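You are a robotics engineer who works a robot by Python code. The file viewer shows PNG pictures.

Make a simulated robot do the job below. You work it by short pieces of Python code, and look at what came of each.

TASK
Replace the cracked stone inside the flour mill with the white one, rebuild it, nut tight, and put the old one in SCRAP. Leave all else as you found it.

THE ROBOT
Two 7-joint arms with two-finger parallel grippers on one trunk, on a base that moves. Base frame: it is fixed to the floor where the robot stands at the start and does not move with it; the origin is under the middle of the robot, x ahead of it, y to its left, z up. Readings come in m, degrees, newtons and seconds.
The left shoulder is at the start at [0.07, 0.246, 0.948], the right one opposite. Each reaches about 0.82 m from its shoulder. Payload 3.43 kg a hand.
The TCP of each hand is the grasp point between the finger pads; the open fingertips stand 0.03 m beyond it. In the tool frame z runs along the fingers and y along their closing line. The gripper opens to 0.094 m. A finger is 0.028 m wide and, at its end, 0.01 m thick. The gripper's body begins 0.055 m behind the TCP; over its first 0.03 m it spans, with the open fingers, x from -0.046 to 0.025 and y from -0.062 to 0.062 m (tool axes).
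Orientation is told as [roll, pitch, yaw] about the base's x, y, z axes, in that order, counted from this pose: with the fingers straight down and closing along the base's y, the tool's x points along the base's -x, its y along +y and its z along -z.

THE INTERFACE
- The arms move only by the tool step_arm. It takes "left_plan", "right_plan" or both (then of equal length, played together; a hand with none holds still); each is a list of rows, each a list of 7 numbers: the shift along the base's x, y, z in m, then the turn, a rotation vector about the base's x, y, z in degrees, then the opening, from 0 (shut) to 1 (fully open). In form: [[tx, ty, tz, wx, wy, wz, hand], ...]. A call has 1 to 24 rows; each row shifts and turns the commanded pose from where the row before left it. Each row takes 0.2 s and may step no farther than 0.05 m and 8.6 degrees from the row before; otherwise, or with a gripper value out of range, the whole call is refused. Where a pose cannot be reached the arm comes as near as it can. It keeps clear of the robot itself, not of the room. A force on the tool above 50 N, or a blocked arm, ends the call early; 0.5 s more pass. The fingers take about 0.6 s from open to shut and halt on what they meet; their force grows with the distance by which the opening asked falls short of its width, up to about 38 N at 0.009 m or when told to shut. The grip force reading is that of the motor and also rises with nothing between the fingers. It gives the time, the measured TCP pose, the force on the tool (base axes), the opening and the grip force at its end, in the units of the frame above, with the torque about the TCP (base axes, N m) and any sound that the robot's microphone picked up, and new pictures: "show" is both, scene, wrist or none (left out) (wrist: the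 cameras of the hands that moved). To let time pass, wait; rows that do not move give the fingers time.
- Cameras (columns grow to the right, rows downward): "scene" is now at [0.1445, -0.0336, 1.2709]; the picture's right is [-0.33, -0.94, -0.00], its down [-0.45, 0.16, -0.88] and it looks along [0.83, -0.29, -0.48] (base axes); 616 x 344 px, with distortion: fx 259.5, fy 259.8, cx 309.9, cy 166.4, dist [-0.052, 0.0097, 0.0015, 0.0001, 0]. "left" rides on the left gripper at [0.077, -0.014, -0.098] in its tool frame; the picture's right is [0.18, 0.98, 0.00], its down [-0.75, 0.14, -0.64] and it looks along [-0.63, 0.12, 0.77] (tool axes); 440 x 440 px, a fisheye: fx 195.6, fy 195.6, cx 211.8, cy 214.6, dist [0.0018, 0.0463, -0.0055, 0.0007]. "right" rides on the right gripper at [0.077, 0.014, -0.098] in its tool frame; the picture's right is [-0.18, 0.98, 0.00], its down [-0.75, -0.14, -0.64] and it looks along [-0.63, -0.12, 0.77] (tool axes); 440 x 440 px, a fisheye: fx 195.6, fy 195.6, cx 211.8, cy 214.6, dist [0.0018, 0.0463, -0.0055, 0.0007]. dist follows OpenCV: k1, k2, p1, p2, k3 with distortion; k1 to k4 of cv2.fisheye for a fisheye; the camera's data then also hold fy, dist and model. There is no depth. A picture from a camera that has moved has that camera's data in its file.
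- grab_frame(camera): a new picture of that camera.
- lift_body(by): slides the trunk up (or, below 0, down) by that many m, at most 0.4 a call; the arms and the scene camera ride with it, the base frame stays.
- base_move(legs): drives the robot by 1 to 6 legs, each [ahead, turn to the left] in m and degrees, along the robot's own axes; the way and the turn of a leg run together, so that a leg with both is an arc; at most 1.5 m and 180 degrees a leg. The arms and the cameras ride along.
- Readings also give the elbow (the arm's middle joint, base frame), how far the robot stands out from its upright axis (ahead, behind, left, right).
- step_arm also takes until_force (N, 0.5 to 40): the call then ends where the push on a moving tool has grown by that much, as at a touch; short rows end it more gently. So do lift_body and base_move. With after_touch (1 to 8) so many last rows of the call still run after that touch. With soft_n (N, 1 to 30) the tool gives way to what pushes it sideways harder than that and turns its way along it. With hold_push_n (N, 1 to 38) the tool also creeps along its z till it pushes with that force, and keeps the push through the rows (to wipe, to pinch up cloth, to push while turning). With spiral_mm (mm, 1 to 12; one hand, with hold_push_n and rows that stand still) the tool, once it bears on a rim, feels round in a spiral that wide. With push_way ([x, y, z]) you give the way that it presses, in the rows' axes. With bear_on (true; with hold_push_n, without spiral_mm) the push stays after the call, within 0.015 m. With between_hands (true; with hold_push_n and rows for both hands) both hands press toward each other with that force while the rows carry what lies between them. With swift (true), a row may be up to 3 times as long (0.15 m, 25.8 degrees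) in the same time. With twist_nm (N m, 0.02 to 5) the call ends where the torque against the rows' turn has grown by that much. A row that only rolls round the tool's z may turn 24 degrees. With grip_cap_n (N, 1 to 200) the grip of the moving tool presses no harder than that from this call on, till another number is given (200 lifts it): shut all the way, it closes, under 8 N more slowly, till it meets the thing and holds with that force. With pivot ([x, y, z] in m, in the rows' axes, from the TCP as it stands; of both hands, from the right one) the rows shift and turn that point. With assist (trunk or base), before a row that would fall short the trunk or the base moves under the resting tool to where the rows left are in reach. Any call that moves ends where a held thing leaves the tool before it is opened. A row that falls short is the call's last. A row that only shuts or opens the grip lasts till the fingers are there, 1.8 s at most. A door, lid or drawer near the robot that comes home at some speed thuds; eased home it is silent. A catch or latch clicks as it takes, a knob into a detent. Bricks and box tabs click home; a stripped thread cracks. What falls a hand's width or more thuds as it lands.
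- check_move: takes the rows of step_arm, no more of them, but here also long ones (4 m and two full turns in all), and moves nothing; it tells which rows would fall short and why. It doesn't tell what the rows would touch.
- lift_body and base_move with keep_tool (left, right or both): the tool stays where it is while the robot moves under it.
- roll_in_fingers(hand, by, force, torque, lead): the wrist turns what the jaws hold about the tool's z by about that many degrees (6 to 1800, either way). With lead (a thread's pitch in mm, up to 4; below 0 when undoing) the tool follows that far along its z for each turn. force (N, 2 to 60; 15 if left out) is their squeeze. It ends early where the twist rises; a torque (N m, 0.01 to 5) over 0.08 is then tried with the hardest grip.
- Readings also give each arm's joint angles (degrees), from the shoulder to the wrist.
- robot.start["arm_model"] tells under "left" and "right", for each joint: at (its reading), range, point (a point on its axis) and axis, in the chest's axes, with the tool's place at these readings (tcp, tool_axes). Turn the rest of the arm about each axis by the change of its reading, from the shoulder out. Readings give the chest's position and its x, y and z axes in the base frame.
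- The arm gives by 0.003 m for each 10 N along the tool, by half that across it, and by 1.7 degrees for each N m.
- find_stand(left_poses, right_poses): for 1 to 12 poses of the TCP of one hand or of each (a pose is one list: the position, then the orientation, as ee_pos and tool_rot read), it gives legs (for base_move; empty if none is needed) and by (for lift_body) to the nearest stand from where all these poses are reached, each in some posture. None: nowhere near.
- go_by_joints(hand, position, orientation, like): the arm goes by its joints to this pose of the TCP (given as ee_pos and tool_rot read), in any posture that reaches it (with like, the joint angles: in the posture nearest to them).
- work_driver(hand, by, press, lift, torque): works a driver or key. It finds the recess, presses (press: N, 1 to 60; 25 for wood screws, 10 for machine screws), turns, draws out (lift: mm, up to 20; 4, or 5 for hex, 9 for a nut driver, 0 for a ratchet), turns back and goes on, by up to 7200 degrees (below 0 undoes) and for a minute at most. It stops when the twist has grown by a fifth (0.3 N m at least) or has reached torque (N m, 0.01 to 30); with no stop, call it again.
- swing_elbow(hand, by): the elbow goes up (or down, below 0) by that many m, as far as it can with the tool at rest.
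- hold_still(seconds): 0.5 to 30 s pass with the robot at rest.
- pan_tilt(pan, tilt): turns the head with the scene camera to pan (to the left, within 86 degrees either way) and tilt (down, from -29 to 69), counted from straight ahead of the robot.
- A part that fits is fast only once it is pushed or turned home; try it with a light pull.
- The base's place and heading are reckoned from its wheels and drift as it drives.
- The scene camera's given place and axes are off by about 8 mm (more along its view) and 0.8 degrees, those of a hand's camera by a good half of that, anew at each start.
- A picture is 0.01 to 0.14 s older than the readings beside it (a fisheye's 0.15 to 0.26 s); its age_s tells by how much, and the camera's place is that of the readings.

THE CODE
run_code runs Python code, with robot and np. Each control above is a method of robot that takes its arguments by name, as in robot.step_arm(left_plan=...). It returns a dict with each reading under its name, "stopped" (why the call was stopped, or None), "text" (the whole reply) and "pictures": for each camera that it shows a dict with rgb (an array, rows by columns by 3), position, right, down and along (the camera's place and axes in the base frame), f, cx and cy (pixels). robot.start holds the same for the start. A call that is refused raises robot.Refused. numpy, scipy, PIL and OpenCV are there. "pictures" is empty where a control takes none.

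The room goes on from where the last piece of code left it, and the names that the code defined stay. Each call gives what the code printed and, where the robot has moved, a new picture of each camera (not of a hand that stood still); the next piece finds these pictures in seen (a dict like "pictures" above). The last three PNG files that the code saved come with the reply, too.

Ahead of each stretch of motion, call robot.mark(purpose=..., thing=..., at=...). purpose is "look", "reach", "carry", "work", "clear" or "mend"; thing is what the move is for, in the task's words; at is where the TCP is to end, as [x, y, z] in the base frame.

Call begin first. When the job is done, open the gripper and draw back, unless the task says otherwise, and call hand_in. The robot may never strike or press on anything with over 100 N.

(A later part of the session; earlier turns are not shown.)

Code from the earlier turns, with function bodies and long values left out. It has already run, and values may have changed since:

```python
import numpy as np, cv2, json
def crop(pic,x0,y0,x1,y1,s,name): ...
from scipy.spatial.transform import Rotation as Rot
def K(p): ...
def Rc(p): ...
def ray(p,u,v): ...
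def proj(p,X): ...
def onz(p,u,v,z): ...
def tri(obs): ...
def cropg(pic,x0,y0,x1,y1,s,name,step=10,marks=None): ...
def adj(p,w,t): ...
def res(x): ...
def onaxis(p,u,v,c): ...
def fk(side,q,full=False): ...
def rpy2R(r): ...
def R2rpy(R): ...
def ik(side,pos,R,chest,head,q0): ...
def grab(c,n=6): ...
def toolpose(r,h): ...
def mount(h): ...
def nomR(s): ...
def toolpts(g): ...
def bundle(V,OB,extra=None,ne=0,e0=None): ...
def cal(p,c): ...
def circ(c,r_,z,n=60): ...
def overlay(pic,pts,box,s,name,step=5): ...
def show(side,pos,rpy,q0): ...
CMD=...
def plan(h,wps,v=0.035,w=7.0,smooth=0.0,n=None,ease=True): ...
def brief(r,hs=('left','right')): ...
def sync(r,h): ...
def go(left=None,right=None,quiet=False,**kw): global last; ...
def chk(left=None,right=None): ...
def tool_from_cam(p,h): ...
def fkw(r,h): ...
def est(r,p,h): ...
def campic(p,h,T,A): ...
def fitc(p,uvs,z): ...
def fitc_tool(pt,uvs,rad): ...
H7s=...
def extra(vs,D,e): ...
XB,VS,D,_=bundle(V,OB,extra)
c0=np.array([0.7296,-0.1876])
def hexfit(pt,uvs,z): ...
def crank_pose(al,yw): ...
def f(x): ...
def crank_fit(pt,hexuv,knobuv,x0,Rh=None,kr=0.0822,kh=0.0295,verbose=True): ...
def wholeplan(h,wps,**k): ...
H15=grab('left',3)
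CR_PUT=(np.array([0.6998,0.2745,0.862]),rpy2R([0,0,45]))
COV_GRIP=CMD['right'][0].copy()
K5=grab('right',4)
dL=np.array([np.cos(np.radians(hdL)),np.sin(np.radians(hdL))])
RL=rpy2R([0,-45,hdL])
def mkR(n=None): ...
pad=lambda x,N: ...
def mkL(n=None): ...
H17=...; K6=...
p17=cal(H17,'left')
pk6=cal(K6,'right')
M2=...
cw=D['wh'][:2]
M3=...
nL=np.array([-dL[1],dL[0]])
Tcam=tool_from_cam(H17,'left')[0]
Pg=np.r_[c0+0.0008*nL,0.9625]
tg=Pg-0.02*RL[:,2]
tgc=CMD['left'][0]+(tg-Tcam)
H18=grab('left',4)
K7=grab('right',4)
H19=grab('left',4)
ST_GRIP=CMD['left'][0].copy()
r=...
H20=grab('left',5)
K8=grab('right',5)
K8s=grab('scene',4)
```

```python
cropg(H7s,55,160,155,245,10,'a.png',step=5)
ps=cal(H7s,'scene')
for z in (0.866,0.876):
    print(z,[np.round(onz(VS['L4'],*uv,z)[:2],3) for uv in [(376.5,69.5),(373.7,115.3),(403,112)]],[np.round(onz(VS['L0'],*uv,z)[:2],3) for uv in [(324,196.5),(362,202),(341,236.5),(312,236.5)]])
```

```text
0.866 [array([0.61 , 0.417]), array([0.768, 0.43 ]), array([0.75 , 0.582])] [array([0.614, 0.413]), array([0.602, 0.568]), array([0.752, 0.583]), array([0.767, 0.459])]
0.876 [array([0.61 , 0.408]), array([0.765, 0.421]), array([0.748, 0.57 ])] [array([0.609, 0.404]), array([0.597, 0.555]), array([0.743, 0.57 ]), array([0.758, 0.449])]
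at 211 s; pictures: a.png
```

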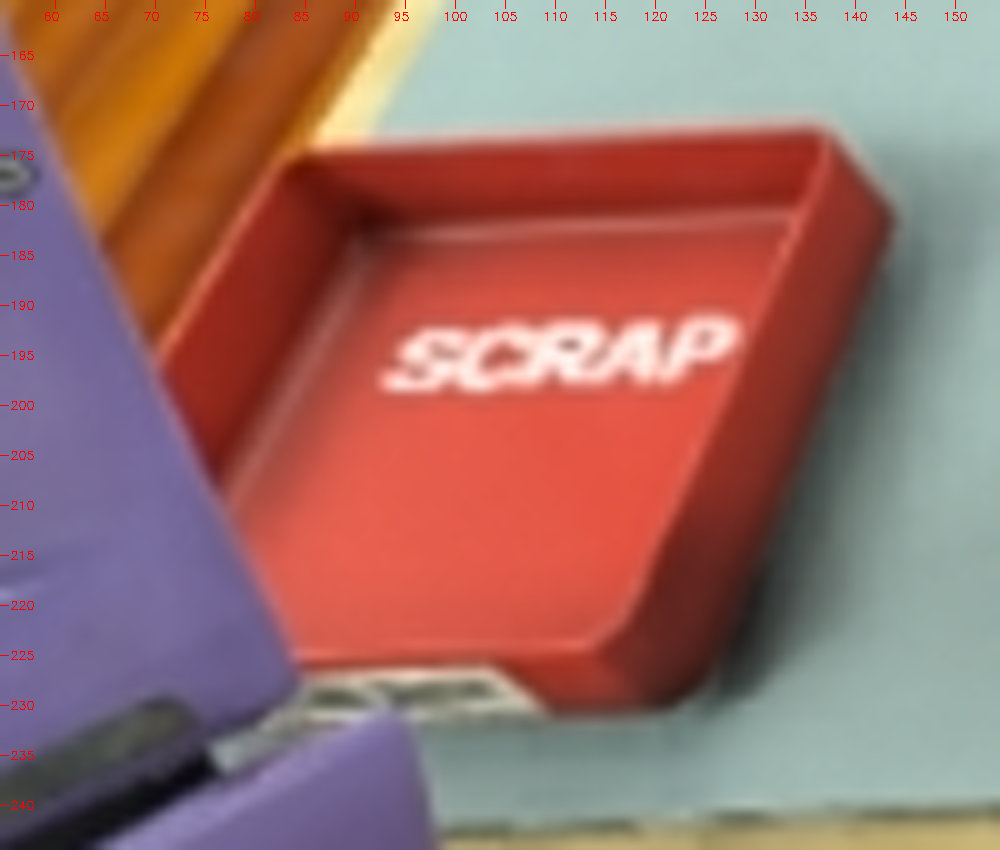

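```python
print(tri([(ps,137.5,172),(VS['L4'],373.7,115.3)]),tri([(ps,115.5,224.5),(VS['L4'],376.5,69.5)]))
RT=rpy2R([0,-45,10]); Ttr=np.r_[np.array([0.683,0.497])-0.01414*np.array([np.cos(np.radians(10)),np.sin(np.radians(10))]),0.90]
rows=plan('left',[([0.775,-0.03,1.115],[0,-45,-20],0),([0.79,0.22,1.06],[0,-45,0],0),(Ttr+[0.01,-0.02,0.075],RT,0),(Ttr,None,0)],v=0.04,smooth=0.8)
print(len(rows)); t=robot.check_move(left_plan=rows)['text']; print(t)
if t.startswith('every'):
    r=go(left=rows)
    r=go(left=[[0,0,-0.004,0,0,0,0]]*7,until_force=4)
    H21=grab('left',3)
```

```text
(array([0.7671, 0.4277, 0.8688]), [array([0. , 0.1]), array([0.1, 0. ])]) (array([0.61  , 0.4123, 0.8694]), [array([-0.6, -0.2]), array([-0.4, -0.1])])
22
every row is in reach
t 217.0 stopped: None
  left [0.6691, 0.492, 0.9006] [-0.2, -44.8, 9.8] F [-0.4, 0.5, -4.1] T [0.0, 0.03, 0.04] gap 0.0309 gf 37.6 q [79.6, 143.8, 72.0, 120.3, -101.9, -24.0, 23.0]
    cmd [0.6691 0.4945 0.9   ] [ -0. -45.  10.] diff mm [ 0.  -2.5  0.6]
  | left joints allow a turn about the tool's z of: [260.0, -150.0]
STOPPED stopped in row 6 (left hand): the force on the tool changed by as much as was asked; the commanded pose now lies on the row's line, as far along as the tool got
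t 218.6 stopped: stopped in row 6 (left hand): the force on the tool changed by as much as was asked; the commanded pose now lies on the row's line, as far along as the tool got
  left [0.6679, 0.4934, 0.8869] [-0.3, -44.9, 10.0] F [-0.6, 1.5, -4.4] T [-0.04, 0.04, -0.03] gap 0.0309 gf 38.4 q [81.4, 143.1, 69.3, 119.4, -105.1, -23.1, 24.0]
    cmd [0.6679 0.4934 0.8869] [ -0.3 -44.9  10. ] diff mm [0. 0. 0.]
  | left joints allow a turn about the tool's z of: [260.0, -150.0]
  | stopped in row 6 (left hand): the force on the tool changed by as much as was asked; the commanded pose now lies on the row's line, as far along as the tool got
at 219 s; pictures: scene, right, left
```

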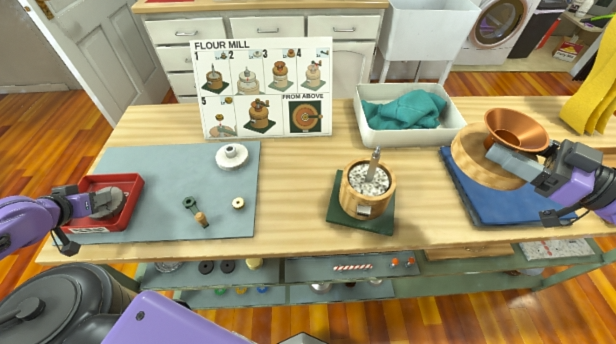

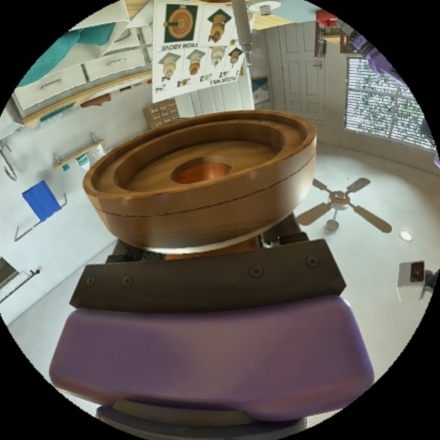

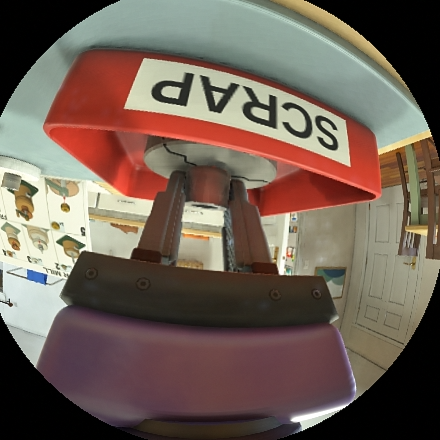

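```python
robot.mark(purpose="clear",thing="cracked stone",at=[0.668,0.49,0.96])
r=go(left=[[0,0,0,0,0,0,0.55]],quiet=True)
H22=grab('left',2)
RW=rpy2R([0,-45,0]); Tw=np.r_[cw,0.868]-0.02*RW[:,2]
rows=plan('left',[([0.668,0.4925,0.965],None,0.55),([0.77,0.27,0.975],[0,-45,2],0.55),(Tw+[-0.05,0,0.035],RW,0.55)],v=0.038,smooth=0.6)
print(len(rows)); t=robot.check_move(left_plan=rows)['text']; print(t)
if t.startswith('every'):
    robot.mark(purpose="reach",thing="white stone",at=[float(x) for x in Tw])
    r=go(left=rows)
    H23=grab('left',4)
    M3=np.vstack([circ(cw,.015,.873,30),circ(cw,.015,.849,30),circ(cw,.047,.848,70),circ(cw,.047,.828,70),circ(cw,.009,.873,20)])
    overlay(cal(H23,'left'),M3,(140,90,280,220),7,'a.png',step=10)
```

```text
13
every row is in reach
t 222.4 stopped: None
  left [0.7984, 0.1917, 0.9172] [0.3, -45.1, 0.1] F [0.7, -1.4, 1.0] T [-0.02, 0.02, 0.02] gap 0.0517 gf 0.1 q [78.7, 97.4, 81.4, 132.3, -130.6, -66.0, 95.5]
    cmd [0.7975 0.1918 0.9171] [ -0. -45.   0.] diff mm [ 0.9 -0.1  0.1]
  | left joints allow a turn about the tool's z of: [270.0, -80.0]
at 222 s; pictures: scene, right, left, a.png
```

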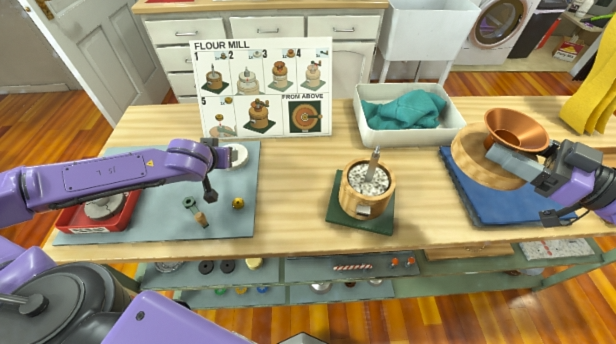

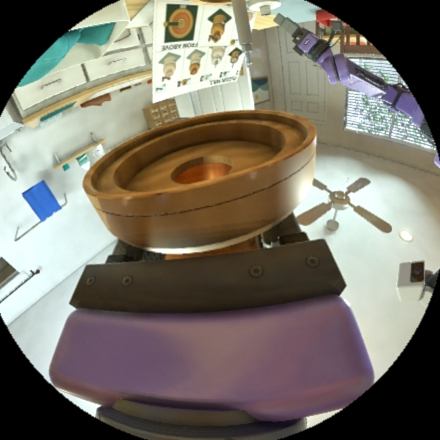

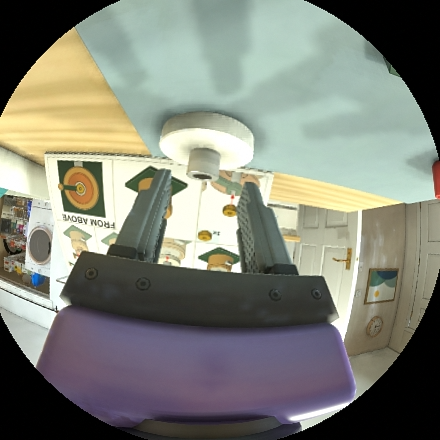

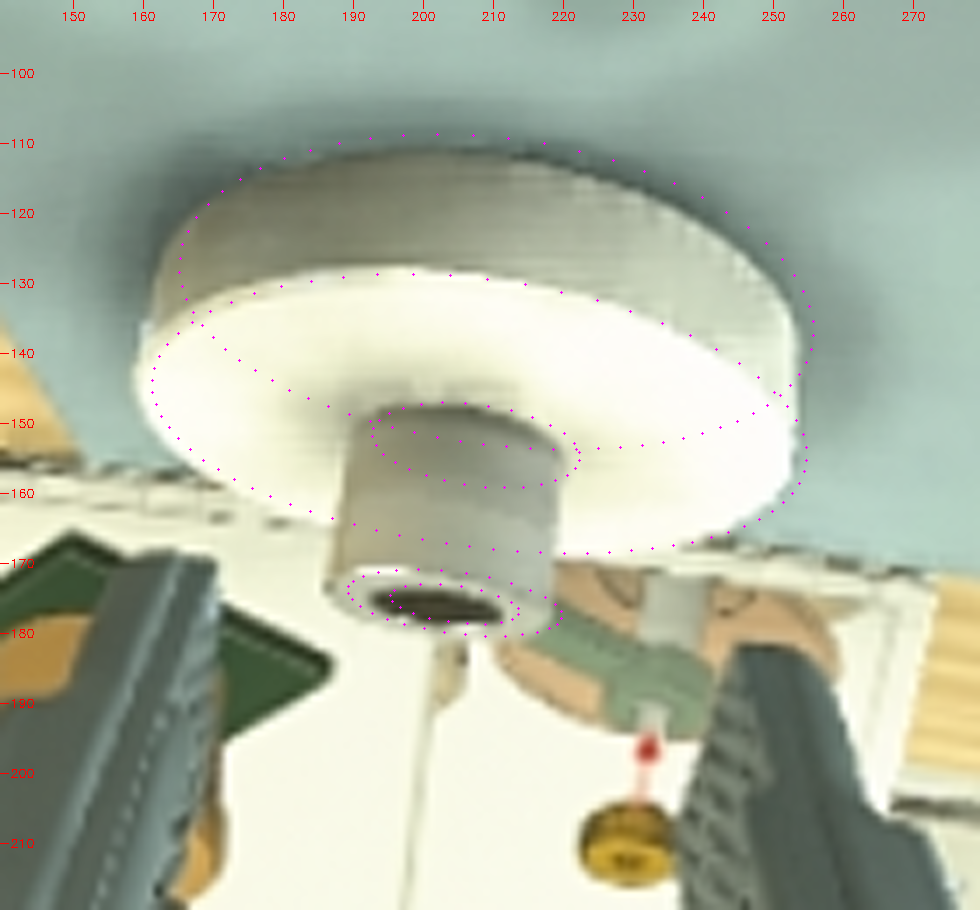

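```python
def relcam(p,h,A):  # camera with TCP at the origin and tool axes A
    return campic(p,h,np.zeros(3),A)
def cyl(p,uvL,uvR,rad,uvc=None):
    a=[np.arctan2(*ray(p,*uv)[1::-1]) for uv in (uvL,uvR)]; half=abs(a[0]-a[1])/2; m=(a[0]+a[1])/2
    c=p['position'][:2]+rad/np.sin(half)*np.array([np.cos(m),np.sin(m)])
    return c if uvc is None else np.r_[c,onaxis(p,*uvc,c)[0]]
def sil(p,y0,y1,x0,x1):
    pass
A20=tool_from_cam(H20,'left')[1]; A23=tool_from_cam(H23,'left')[1]
q20=relcam(H20,'left',A20); q23=relcam(H23,'left',A23)
o_old=cyl(q20,(143.7,154),(276.8,162),0.0475,(204.2,205.7)); o_new=cyl(q23,(159,142),(253.8,146),0.0475,(202,176))
Zl=Rot.from_euler('z',30,degrees=True).as_matrix()
print('old in hand',Zl@o_old,'new now',o_new)
print('hub based',Zl[:2,:2]@cyl(relcam(H18,'left',A20),(182,198),(225.3,203),0.0157),cyl(q23,(187.3,170),(218.7,174),0.0157))
print('disc H18',Zl[:2,:2]@cyl(relcam(H18,'left',A20),(142.7,154),(274.7,162),0.0475))
cropg(H23,150,105,265,190,9,'a.png',step=5); cropg(H20,135,105,285,215,7,'b.png',step=5)
```

```text
old in hand [ 0.0137  0.0002 -0.0087] new now [ 0.0632 -0.0013 -0.044 ]
hub based [ 0.0187 -0.0005] [ 0.0661 -0.001 ]
disc H18 [ 0.0149 -0.0009]
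at 222 s; pictures: a.png, b.png
```

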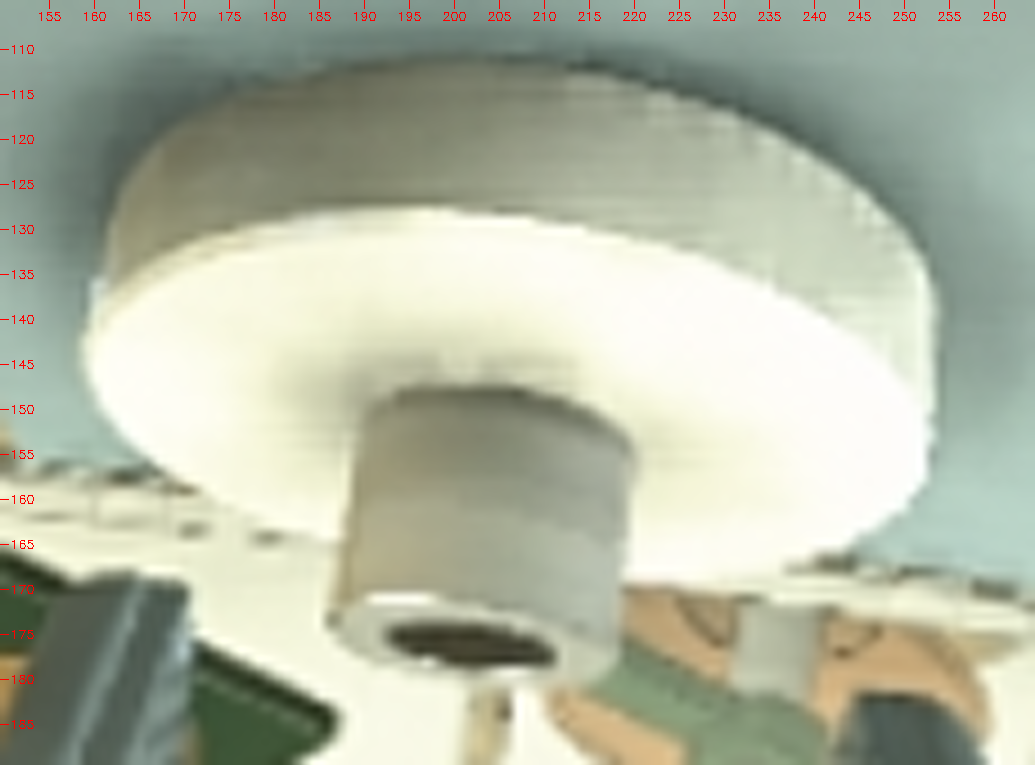

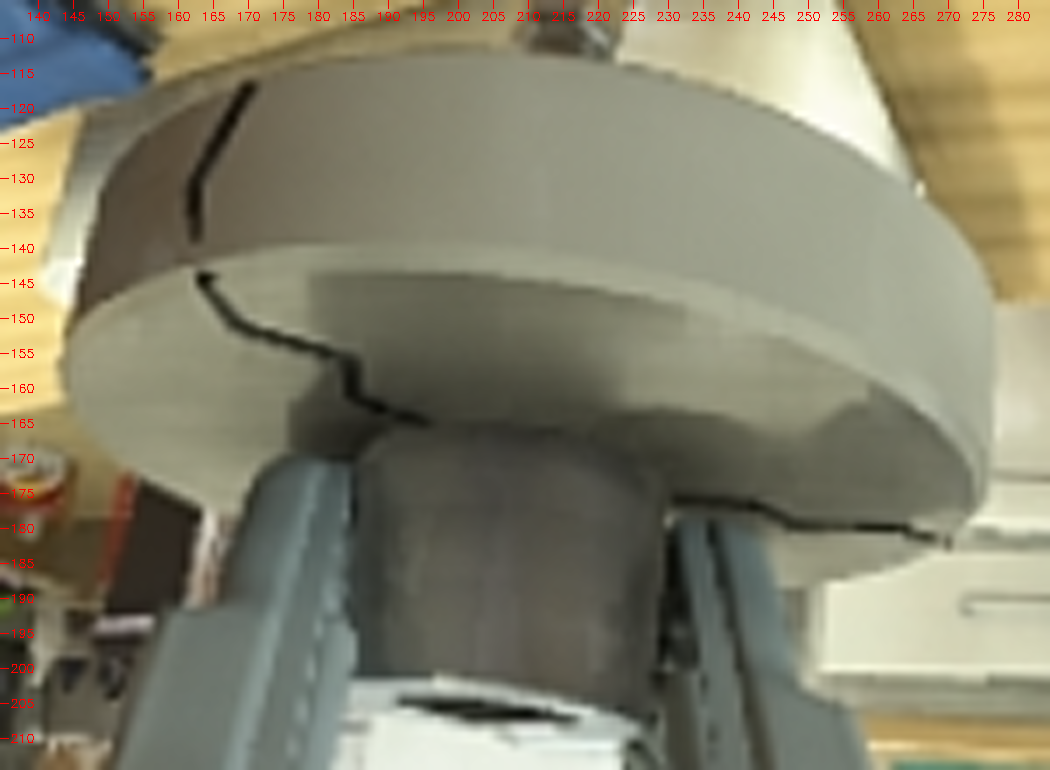

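```python
tgc=CMD['left'][0]+(o_new-Zl@o_old); print(tgc)
r=go(left=plan('left',[(tgc+[-0.015,0,0.005],None,0.55),(tgc,None,0.5)],v=0.016,smooth=0.5))
H24=grab('left',4); cropg(H24,135,105,285,215,7,'b.png',step=5)
```

```text
[0.8469 0.1903 0.8819]
t 224.3 stopped: None
  left [0.8479, 0.1915, 0.8819] [0.4, -45.1, 0.1] F [-0.4, 0.9, 0.7] T [-0.03, -0.04, 0.03] gap 0.047 gf 0.0 q [78.1, 88.2, 78.8, 119.5, -133.7, -59.9, 94.8]
    cmd [0.8469 0.1903 0.8819] [  0. -45.   0.] diff mm [1.  1.2 0. ]
  | left joints allow a turn about the tool's z of: [260.0, -70.0]
at 224 s; pictures: scene, left, b.png
```

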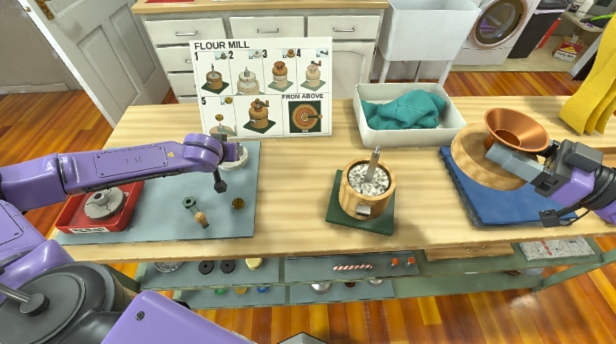

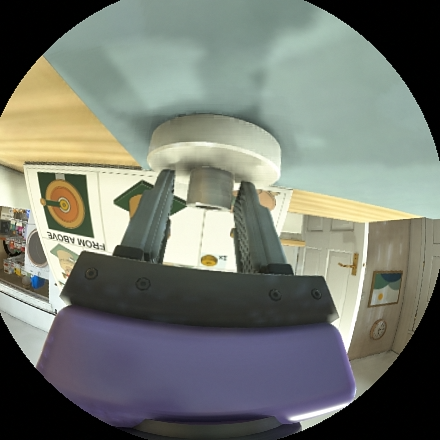

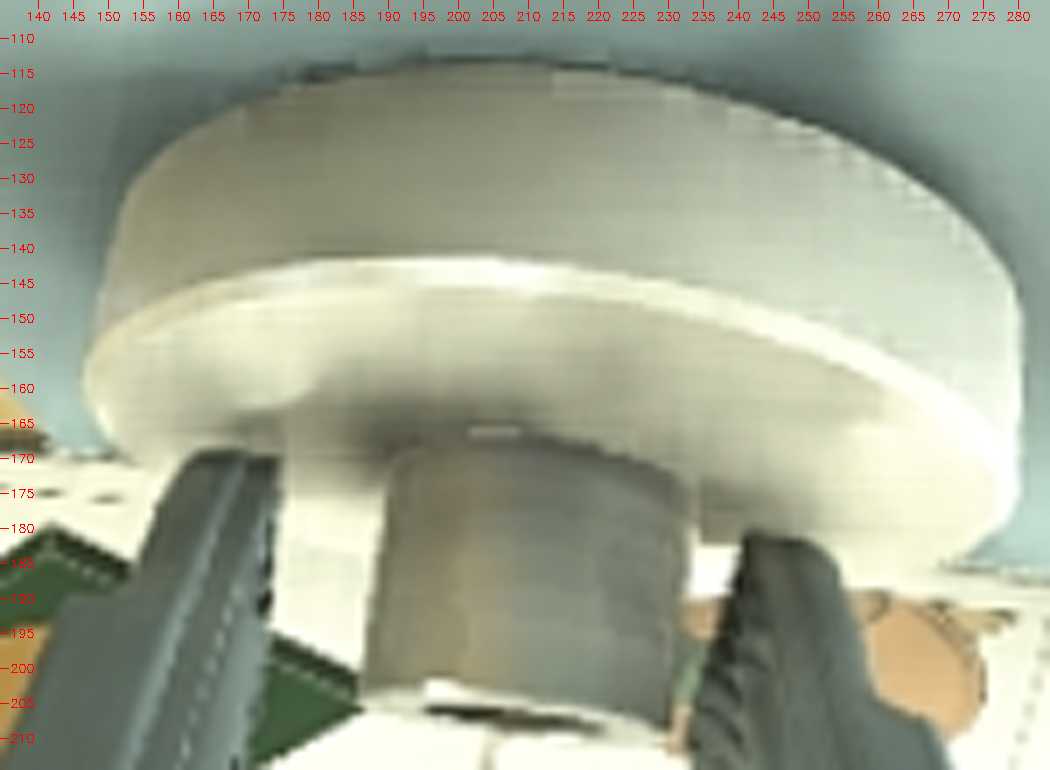

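```python
r=go(left=[[0,0.0024,0,0,0,0,0.45],[0,0,0,0,0,0,0.0]])
p0=CMD['left'][0].copy(); Tab=ST_GRIP+[0,0,0.128]
rows=plan('left',[(p0+[-0.005,0,0.07],None,0),([0.80,0.02,1.10],[0,-45,-15],0),(Tab+[0.01,0.035,0.018],[0,-45,-28],0),(Tab,RL,0)],v=0.034,smooth=0.7)
print(len(rows)); print(np.cumsum(np.array(rows)[:,:3],0)+p0)
t=robot.check_move(left_plan=rows)['text']; print(t)
if t.startswith('every'):
    robot.mark(purpose="carry",thing="white stone",at=[float(x) for x in ST_GRIP])
    r=go(left=rows)
    H25=grab('left',5); K9=grab('right',5)
    cropg(H25,120,30,300,230,5,'a.png',step=10); cropg(K9,190,0,310,120,8,'b.png',step=10)
```

```text
t 225.2 stopped: None
  left [0.8495, 0.1925, 0.8833] [0.3, -45.1, 0.0] F [-0.7, -1.7, 0.2] T [-0.04, -0.14, -0.13] gap 0.0315 gf 37.6 q [78.2, 88.5, 78.7, 119.5, -133.8, -59.4, 94.4]
    cmd [0.8469 0.1927 0.8819] [  0. -45.   0.] diff mm [ 2.6 -0.2  1.4]
  | left joints allow a turn about the tool's z of: [260.0, -70.0]
17
[[ 0.8457  0.1926  0.8985]
 [ 0.843   0.1907  0.931 ]
 [ 0.839   0.1794  0.959 ]
 [ 0.8334  0.1574  0.9819]
 [ 0.8273  0.1326  1.0034]
 [ 0.8212  0.1076  1.0249]
 [ 0.8152  0.0826  1.0463]
 [ 0.8091  0.0575  1.0677]
 [ 0.8023  0.032   1.0875]
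 [ 0.7925  0.0044  1.1006]
 [ 0.7797 -0.0254  1.1069]
 [ 0.7662 -0.0557  1.1116]
 [ 0.7527 -0.086   1.1162]
 [ 0.7393 -0.1162  1.1201]
 [ 0.7274 -0.1461  1.1187]
 [ 0.7202 -0.168   1.1114]
 [ 0.7171 -0.1781  1.1069]]
every row is in reach
t 229.2 stopped: None
  left [0.7202, -0.1799, 1.1076] [0.1, -45.0, -29.9] F [0.1, -0.3, -4.4] T [0.01, 0.04, 0.01] gap 0.0315 gf 37.8 q [99.4, 35.6, 96.6, 117.8, -89.3, -101.2, 105.0]
    cmd [ 0.7171 -0.1781  1.1069] [  0. -45. -30.] diff mm [ 3.1 -1.8  0.7]
  | left joints allow a turn about the tool's z of: [270.0, -60.0]
at 229 s; pictures: scene, left, a.png, b.png
```

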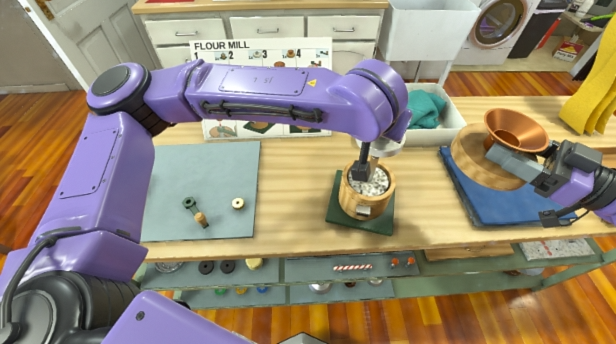

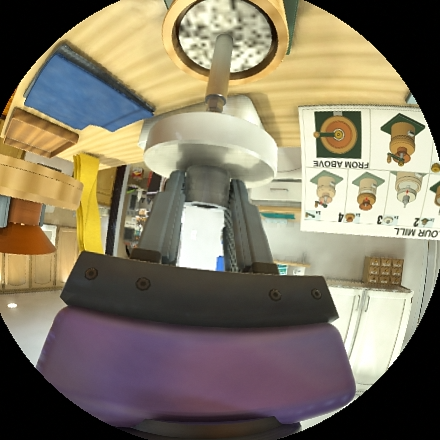

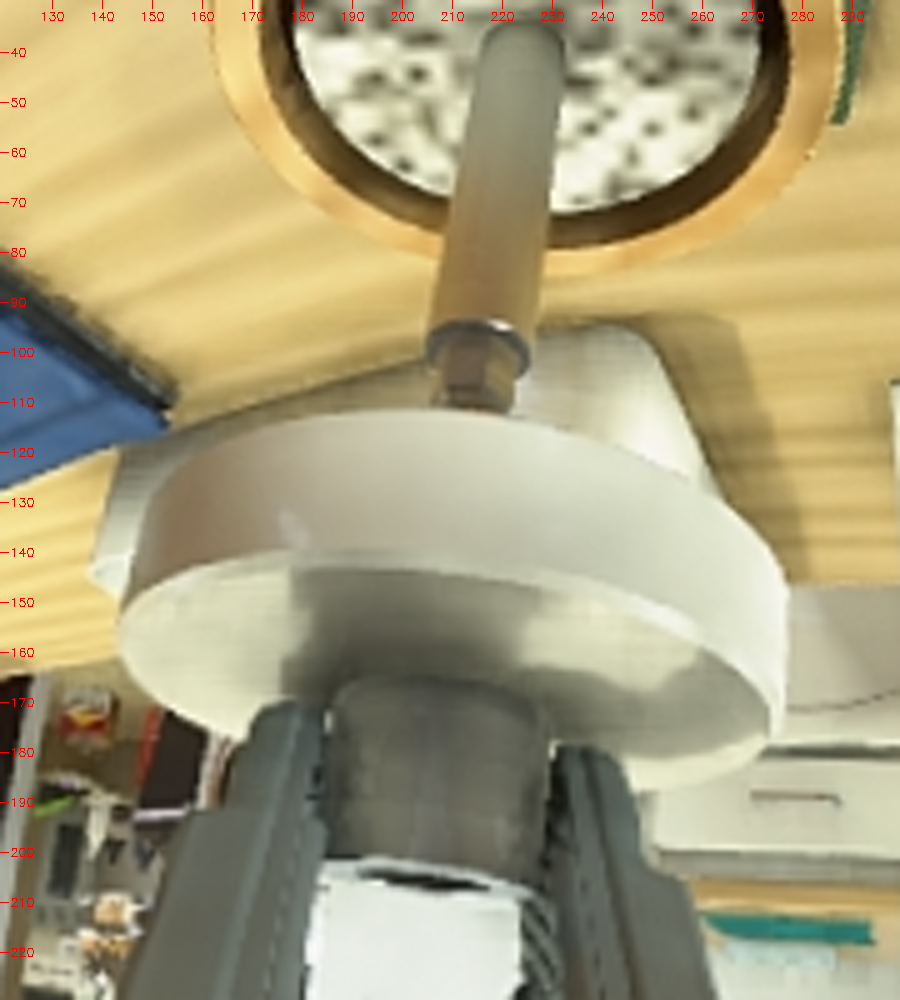

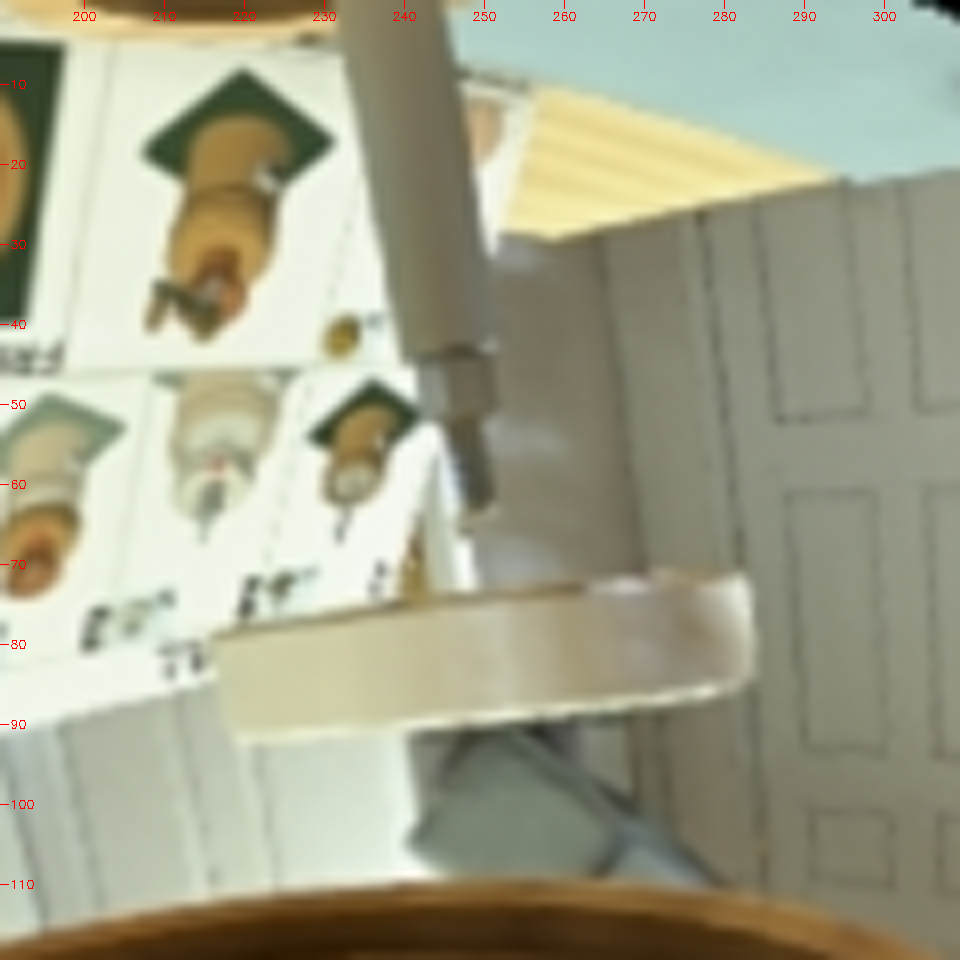

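```python
def az(p,*uv): d=ray(p,*uv); return np.arctan2(d[1],d[0])
pk=cal(K9,'right'); dist=np.linalg.norm(c0-pk['position'][:2]); u=(c0-pk['position'][:2])/dist; nK=np.array([-u[1],u[0]])
sh=[(az(pk,239.5,43.5)+az(pk,251,42.3))/2,az(pk,248.4,62.5),(az(pk,233,10)+az(pk,246.3,10))/2]
print('shaft az',np.array(sh)*dist*1000-np.mean(sh)*dist*1000,nK)
for n,a,b in [('new',(216.7,81),(283.2,75)),('old',(218.6,83),(284.9,77))]:
    print(n,((az(pk,*a)+az(pk,*b))/2-np.mean(sh))*dist*1000,abs(az(pk,*a)-az(pk,*b))/2*dist)
for n,H,sL,sR,eL,eR in [('new',H25,(204.8,99),(225.6,101),(143.3,154),(277.2,162)),('old',H20,(206.9,99.3),(227.3,101),(143.7,154),(276.8,162))]:
    p=cal(H,'left'); a=(az(p,*sL)+az(p,*sR))/2; b=(az(p,*eL)+az(p,*eR))/2
    print(n,'stone minus shaft, left mm',(b-a)*137, 'shaft dist',0.0082/np.sin(abs(az(p,*sL)-az(p,*sR))/2),onaxis(p,*np.mean([sL,sR],0),p['position'][:2]+0.137*np.array([np.cos(a),np.sin(a)]))[0])
```

```text
shaft az [-0.1052 -0.1306  0.2358] [-0.865   0.5018]
new -1.450110437627148 0.0469886192511217
old 0.653307835630408 0.046992837529329735
new stone minus shaft, left mm 3.063049533535564 shaft dist 0.12709696539957208 1.0068927950182431
old stone minus shaft, left mm 1.484328332614858 shaft dist 0.12924832903221548 1.010757931180345
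at 229 s; pictures: none, as the robot has not moved
```

```python
tg=CMD['left'][0]+np.r_[-0.0028*nL-0.0014*dL,0]
rows=plan('left',[(tg+[0,0,-0.006],None,0),(np.r_[tg[:2],1.072],None,0)],v=0.006,ease=False)
r=go(left=rows,until_force=4)
H26=grab('left',5); K10=grab('right',5)
cropg(H26,160,20,290,150,7,'a.png',step=10); cropg(K10,190,0,310,100,8,'b.png',step=10)
```

```text
t 231.2 stopped: None
  left [0.716, -0.18, 1.0727] [0.0, -45.0, -29.9] F [-0.2, 0.5, -5.1] T [0.03, 0.08, 0.0] gap 0.0315 gf 38.4 q [97.0, 36.1, 93.2, 119.9, -94.9, -98.3, 106.8]
    cmd [ 0.7145 -0.1799  1.072 ] [  0. -45. -30.] diff mm [ 1.5 -0.1  0.7]
  | left joints allow a turn about the tool's z of: [280.0, -60.0]
at 231 s; pictures: scene, left, a.png, b.png
```

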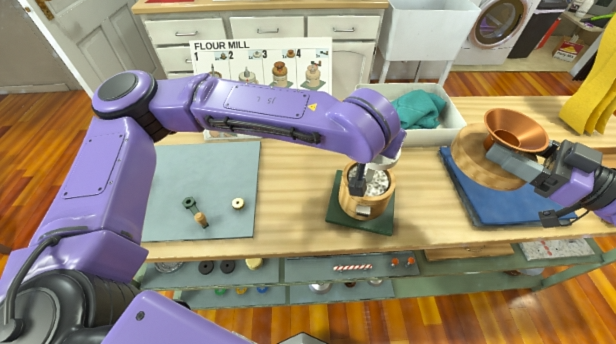

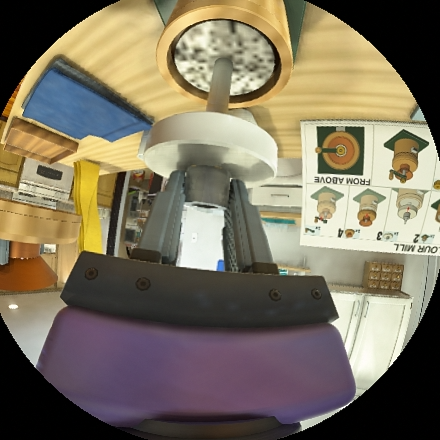

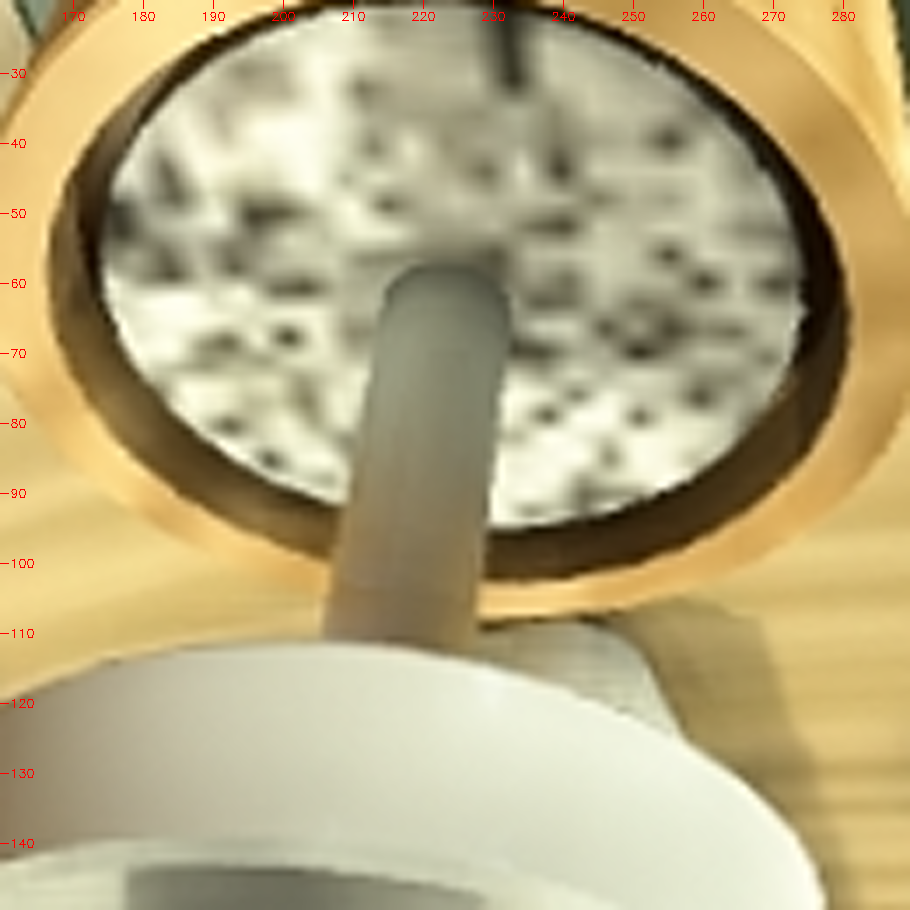

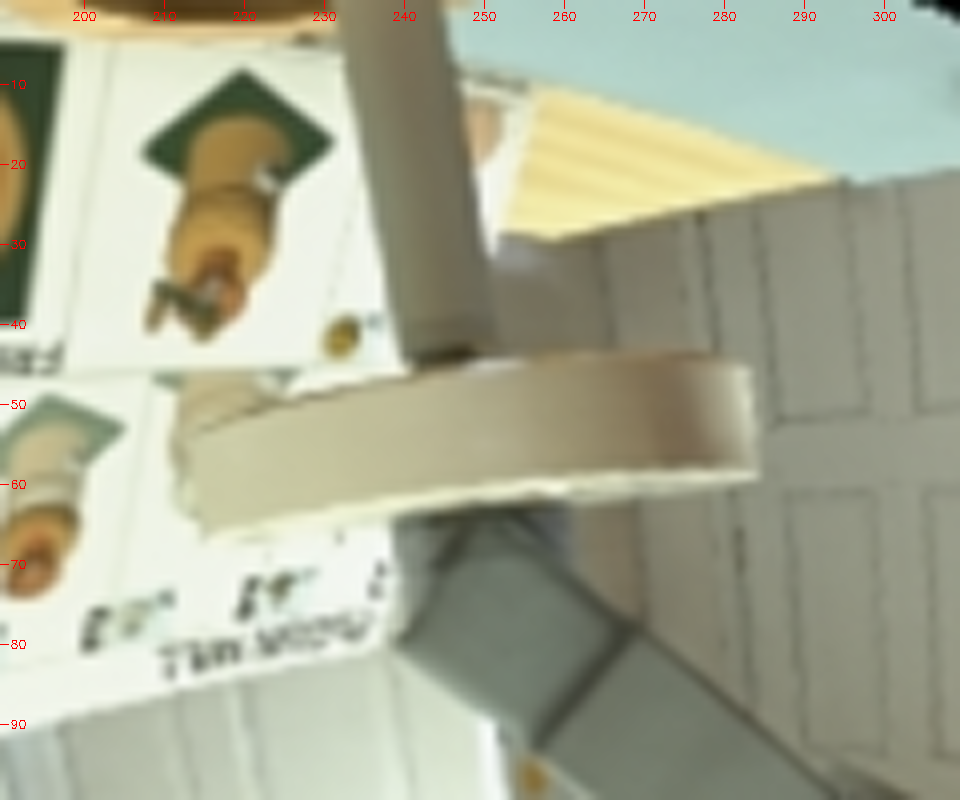

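```python
pk=cal(K10,'right'); sh=[(az(pk,239.3,40)+az(pk,251,39))/2,(az(pk,233,10)+az(pk,246.3,10))/2]
e1=((az(pk,213,57)+az(pk,283.8,50))/2-np.mean(sh))*dist; print('along nK',e1*1000,abs(az(pk,213,57)-az(pk,283.8,50))/2*dist)
p=cal(H26,'left'); e2=((az(p,143.3,154)+az(p,277.2,162))/2-(az(p,206,107)+az(p,228,108))/2)*0.137; print('left',e2*1000)
corr=np.clip(-e1*nK-e2*nL,-0.002,0.002); print(corr)
tg=CMD['left'][0]+np.r_[corr,0]
rows=plan('left',[(tg+[0,0,-0.002],None,0),(np.r_[tg[:2],1.045],None,0)],v=0.004,ease=False)
r=go(left=rows,until_force=7)
```

```text
along nK 1.0758257765799946 0.04823971174686251
left 0.6531474055136957
[ 0.0006 -0.0011]
t 233.8 stopped: None
  left [0.7179, -0.1802, 1.0453] [0.1, -45.0, -29.9] F [-0.6, 0.5, -3.7] T [0.05, 0.08, -0.05] gap 0.0315 gf 37.5 q [94.8, 36.1, 91.4, 120.3, -98.8, -96.7, 107.4]
    cmd [ 0.7151 -0.181   1.045 ] [  0. -45. -30.] diff mm [2.8 0.8 0.3]
  | left joints allow a turn about the tool's z of: [280.0, -60.0]
at 234 s; pictures: scene, left
```

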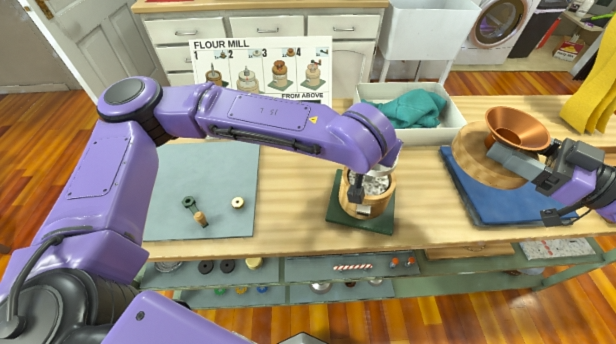

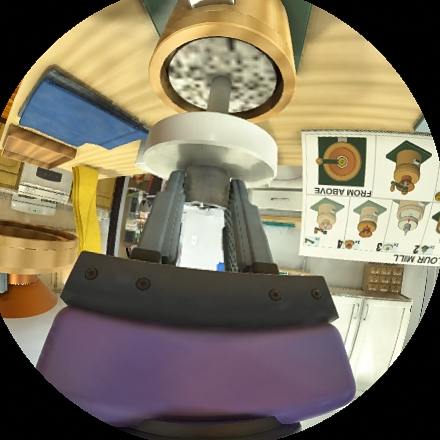

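```python
rows=[[0,0,-0.005,0,0,0,0]]*15
r=go(left=rows,until_force=12)
H27=grab('left',5); K11=grab('right',4)
cropg(H27,130,90,290,260,6,'a.png',step=10); cropg(H19,130,90,290,260,6,'b.png',step=10)
```

```text
STOPPED stopped in row 15 (left hand): the force on the tool changed by as much as was asked; the commanded pose now lies on the row's line, as far along as the tool got
t 237.7 stopped: stopped in row 15 (left hand): the force on the tool changed by as much as was asked; the commanded pose now lies on the row's line, as far along as the tool got
  left [0.7165, -0.1797, 0.9774] [0.4, -45.2, -30.2] F [-1.4, -1.8, -1.8] T [0.02, -0.02, -0.01] gap 0.0315 gf 38.1 q [87.7, 36.2, 86.3, 120.6, -111.6, -92.1, 109.1]
    cmd [ 0.7165 -0.1797  0.9774] [  0.4 -45.2 -30.2] diff mm [0. 0. 0.]
  | left joints allow a turn about the tool's z of: [320.0, -100.0]
  | stopped in row 15 (left hand): the force on the tool changed by as much as was asked; the commanded pose now lies on the row's line, as far along as the tool got
at 238 s; pictures: scene, left, a.png, b.png
```

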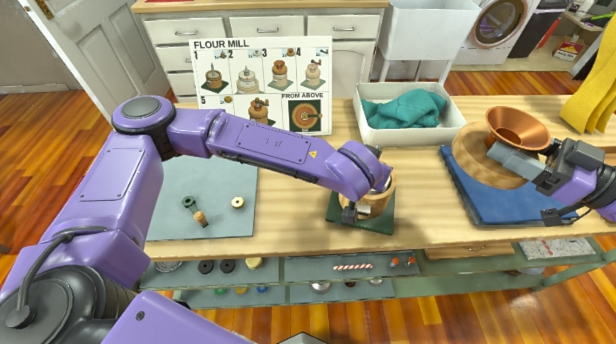

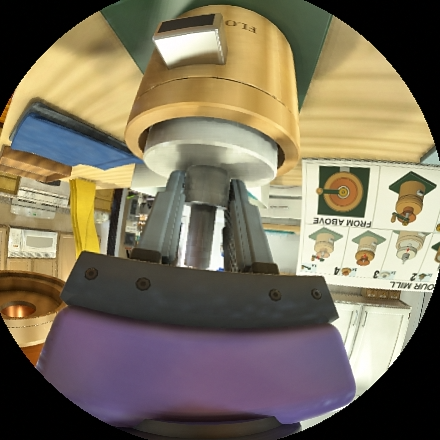

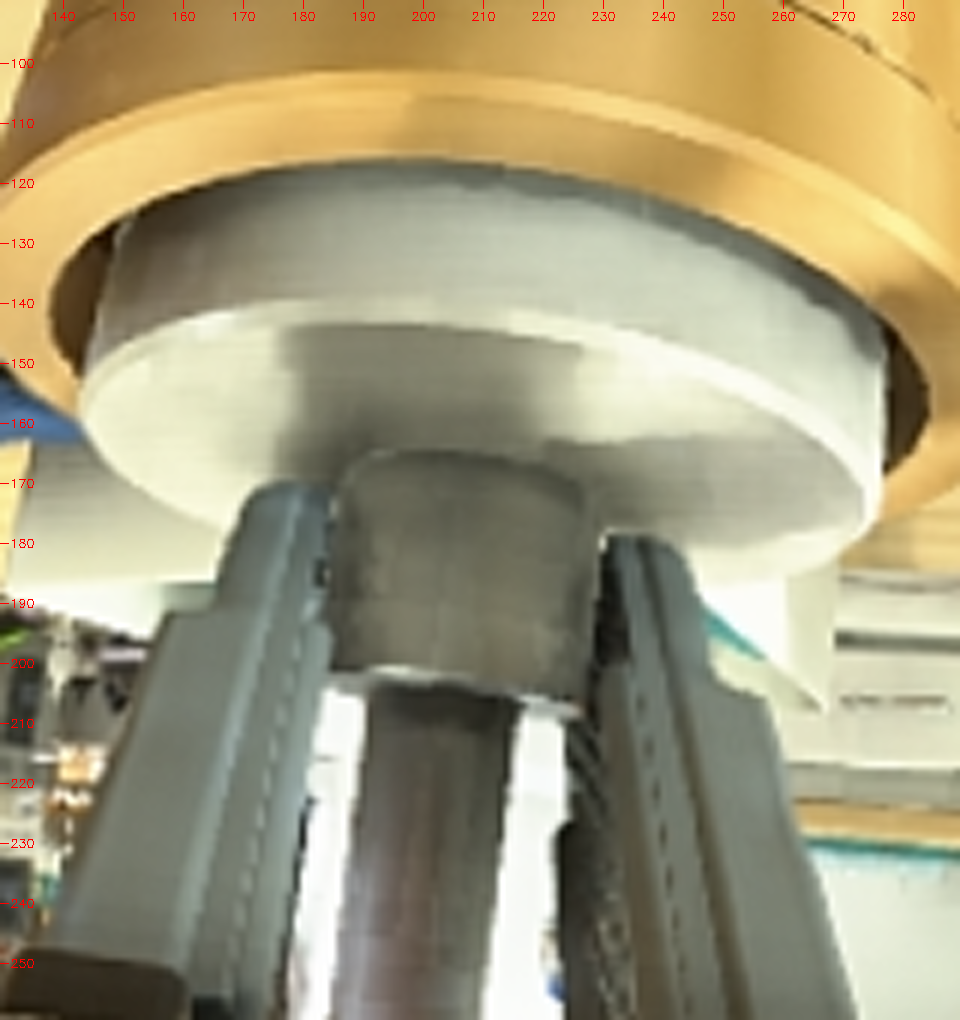

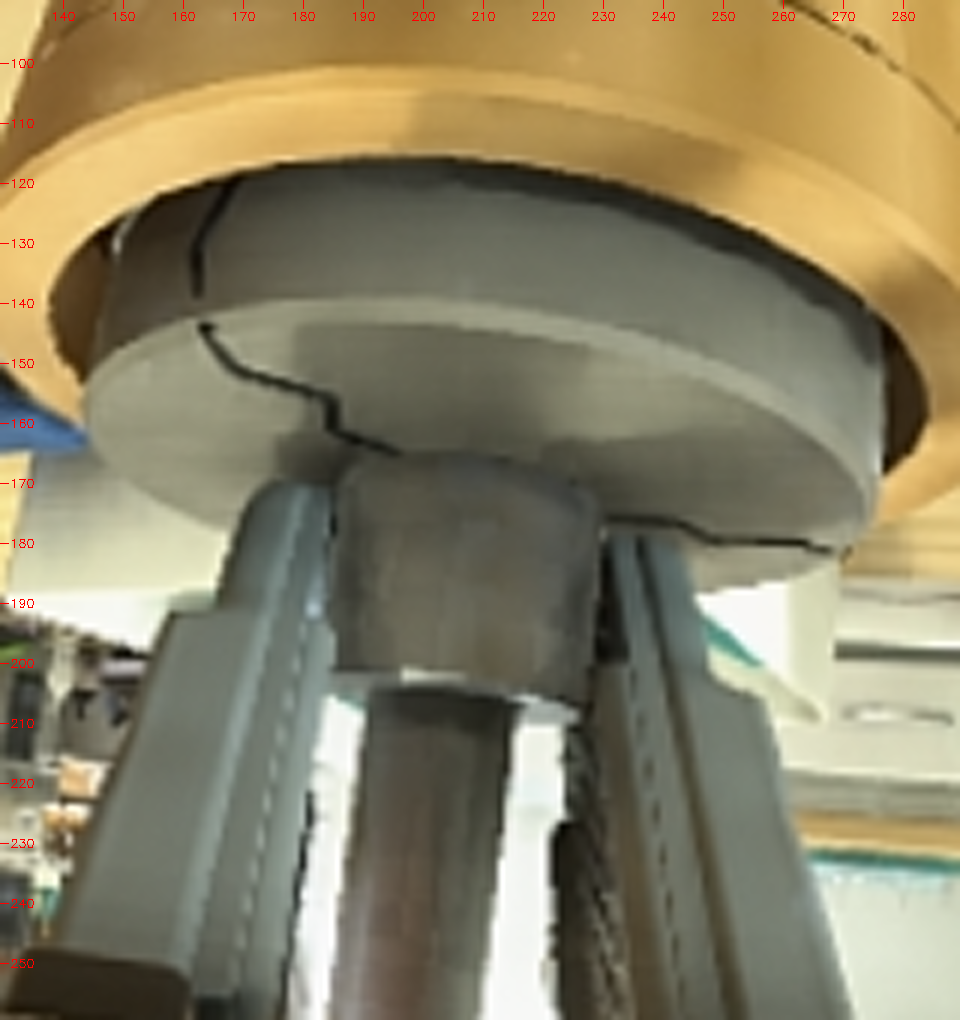

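```python
robot.mark(purpose="clear",thing="white stone",at=[0.66,-0.147,0.995])
r=go(left=[[0,0,0,0,0,0,0.55]],quiet=True)
H28=grab('left',4)
CMD['left'][1]=rpy2R([0.2,-45.1,-30.1])
RC=rpy2R([0,-2,45+0]); Tc=CR_PUT[0].copy()
rowsL=plan('left',[(np.r_[c0-0.075*dL,0.995],None,0.55),([0.705,-0.05,1.0],[0,-32,-15],0.55),([0.735,0.12,0.98],[0,-12,15],0.5),(Tc+[0,0,0.085],RC,0.5),(Tc+[0,0,0.035],None,0.5)],v=0.036,w=7,smooth=0.5)
rowsR=[[0,0,0,0,0,0,0]]*4+plan('right',[(np.r_[COV_GRIP[:2],1.125],None,0),(np.r_[COV_GRIP[:2],1.002],None,0)],v=0.025,smooth=0.5)
N=max(len(rowsL),len(rowsR)); print(len(rowsL),len(rowsR))
print(np.c_[np.cumsum(np.array(pad(rowsL,N))[:,:3],0)+CMD['left'][0],np.cumsum(np.array(pad(rowsR,N))[:,:3],0)+CMD['right'][0]])
chk(left=pad(rowsL,N),right=pad(rowsR,N))
```

```text
18 19
[[ 0.7023 -0.1716  0.9822  0.653  -0.386   1.125 ]
 [ 0.6774 -0.154   0.9912  0.653  -0.386   1.125 ]
 [ 0.6743 -0.1282  0.9959  0.653  -0.386   1.125 ]
 [ 0.6861 -0.0969  0.9977  0.653  -0.386   1.125 ]
 [ 0.6985 -0.0652  0.999   0.6569 -0.3749  1.125 ]
 [ 0.7076 -0.0337  0.9978  0.6647 -0.3528  1.125 ]
 [ 0.7134 -0.0022  0.9944  0.6725 -0.3307  1.125 ]
 [ 0.719   0.0292  0.9907  0.6803 -0.3085  1.125 ]
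 [ 0.7245  0.0607  0.987   0.6881 -0.2864  1.125 ]
 [ 0.73    0.0921  0.9832  0.696  -0.2642  1.125 ]
 [ 0.7321  0.1239  0.9787  0.7038 -0.2421  1.125 ]
 [ 0.7267  0.1562  0.9723  0.7115 -0.2202  1.1247]
 [ 0.7193  0.1887  0.9653  0.7171 -0.2042  1.1182]
 [ 0.7119  0.2213  0.9584  0.7183 -0.201   1.0982]
 [ 0.7047  0.2528  0.9506  0.7183 -0.2009  1.0748]
 [ 0.7004  0.272   0.9325  0.7183 -0.2009  1.0513]
 [ 0.6998  0.2744  0.9089  0.7183 -0.2009  1.0278]
 [ 0.6998  0.2745  0.897   0.7183 -0.2009  1.0102]
 [ 0.6998  0.2745  0.897   0.7183 -0.2009  1.002 ]]
every row is in reach
at 238 s; pictures: scene, right, left
```

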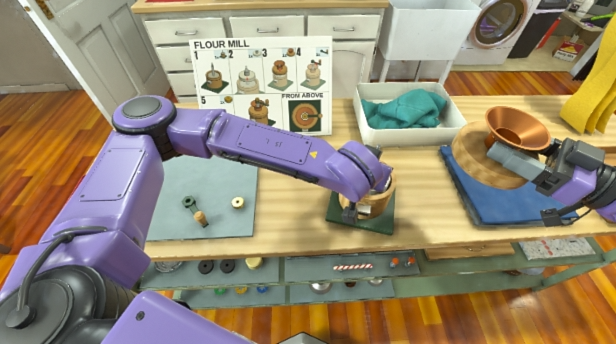

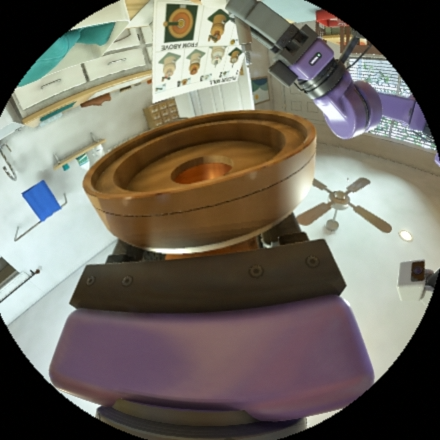

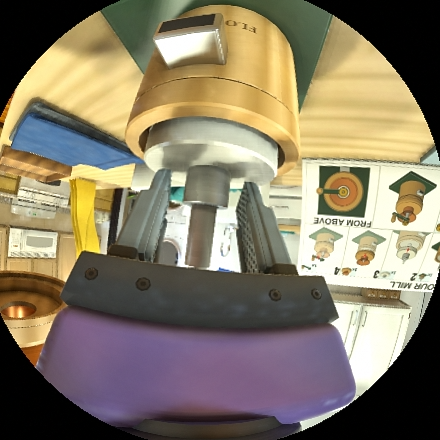

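```python
robot.mark(purpose="carry",thing="cover with hopper",at=[float(x) for x in COV_GRIP])
r=go(left=rowsL,right=rowsR)
K12=grab('right',5); H29=grab('left',4)
cropg(K12,50,20,350,260,3,'a.png',step=20); cropg(K5,50,20,350,260,3,'b.png',step=20); cropg(H29,160,40,270,220,6,'c.png',step=10)
```

```text
t 242.6 stopped: None
  left [0.6997, 0.2738, 0.8985] [0.3, -1.8, 44.9] F [-0.1, -0.1, 0.2] T [-0.01, -0.02, 0.01] gap 0.0467 gf 0.1 q [94.5, 106.7, 75.2, 124.5, -68.7, -98.8, 114.3]
    cmd [0.6998 0.2745 0.897 ] [ 0. -2. 45.] diff mm [-0.1 -0.7  1.5]
  right [0.717, -0.2016, 1.0022] [52.0, -89.7, -1.8] F [0.5, -0.5, -3.0] T [-0.08, 0.04, 0.01] gap 0.0598 gf 22.4 q [58.1, 44.8, 103.0, 105.7, -3.8, -13.8, -103.5]
    cmd [ 0.7183 -0.2009  1.002 ] [ 50. -90.   0.] diff mm [-1.3 -0.7  0.2]
  | left joints allow a turn about the tool's z of: [290.0, -60.0]
  | right joints allow a turn about the tool's z of: [330.0, -130.0]
at 243 s; pictures: scene, right, left, a.png, b.png, c.png
```

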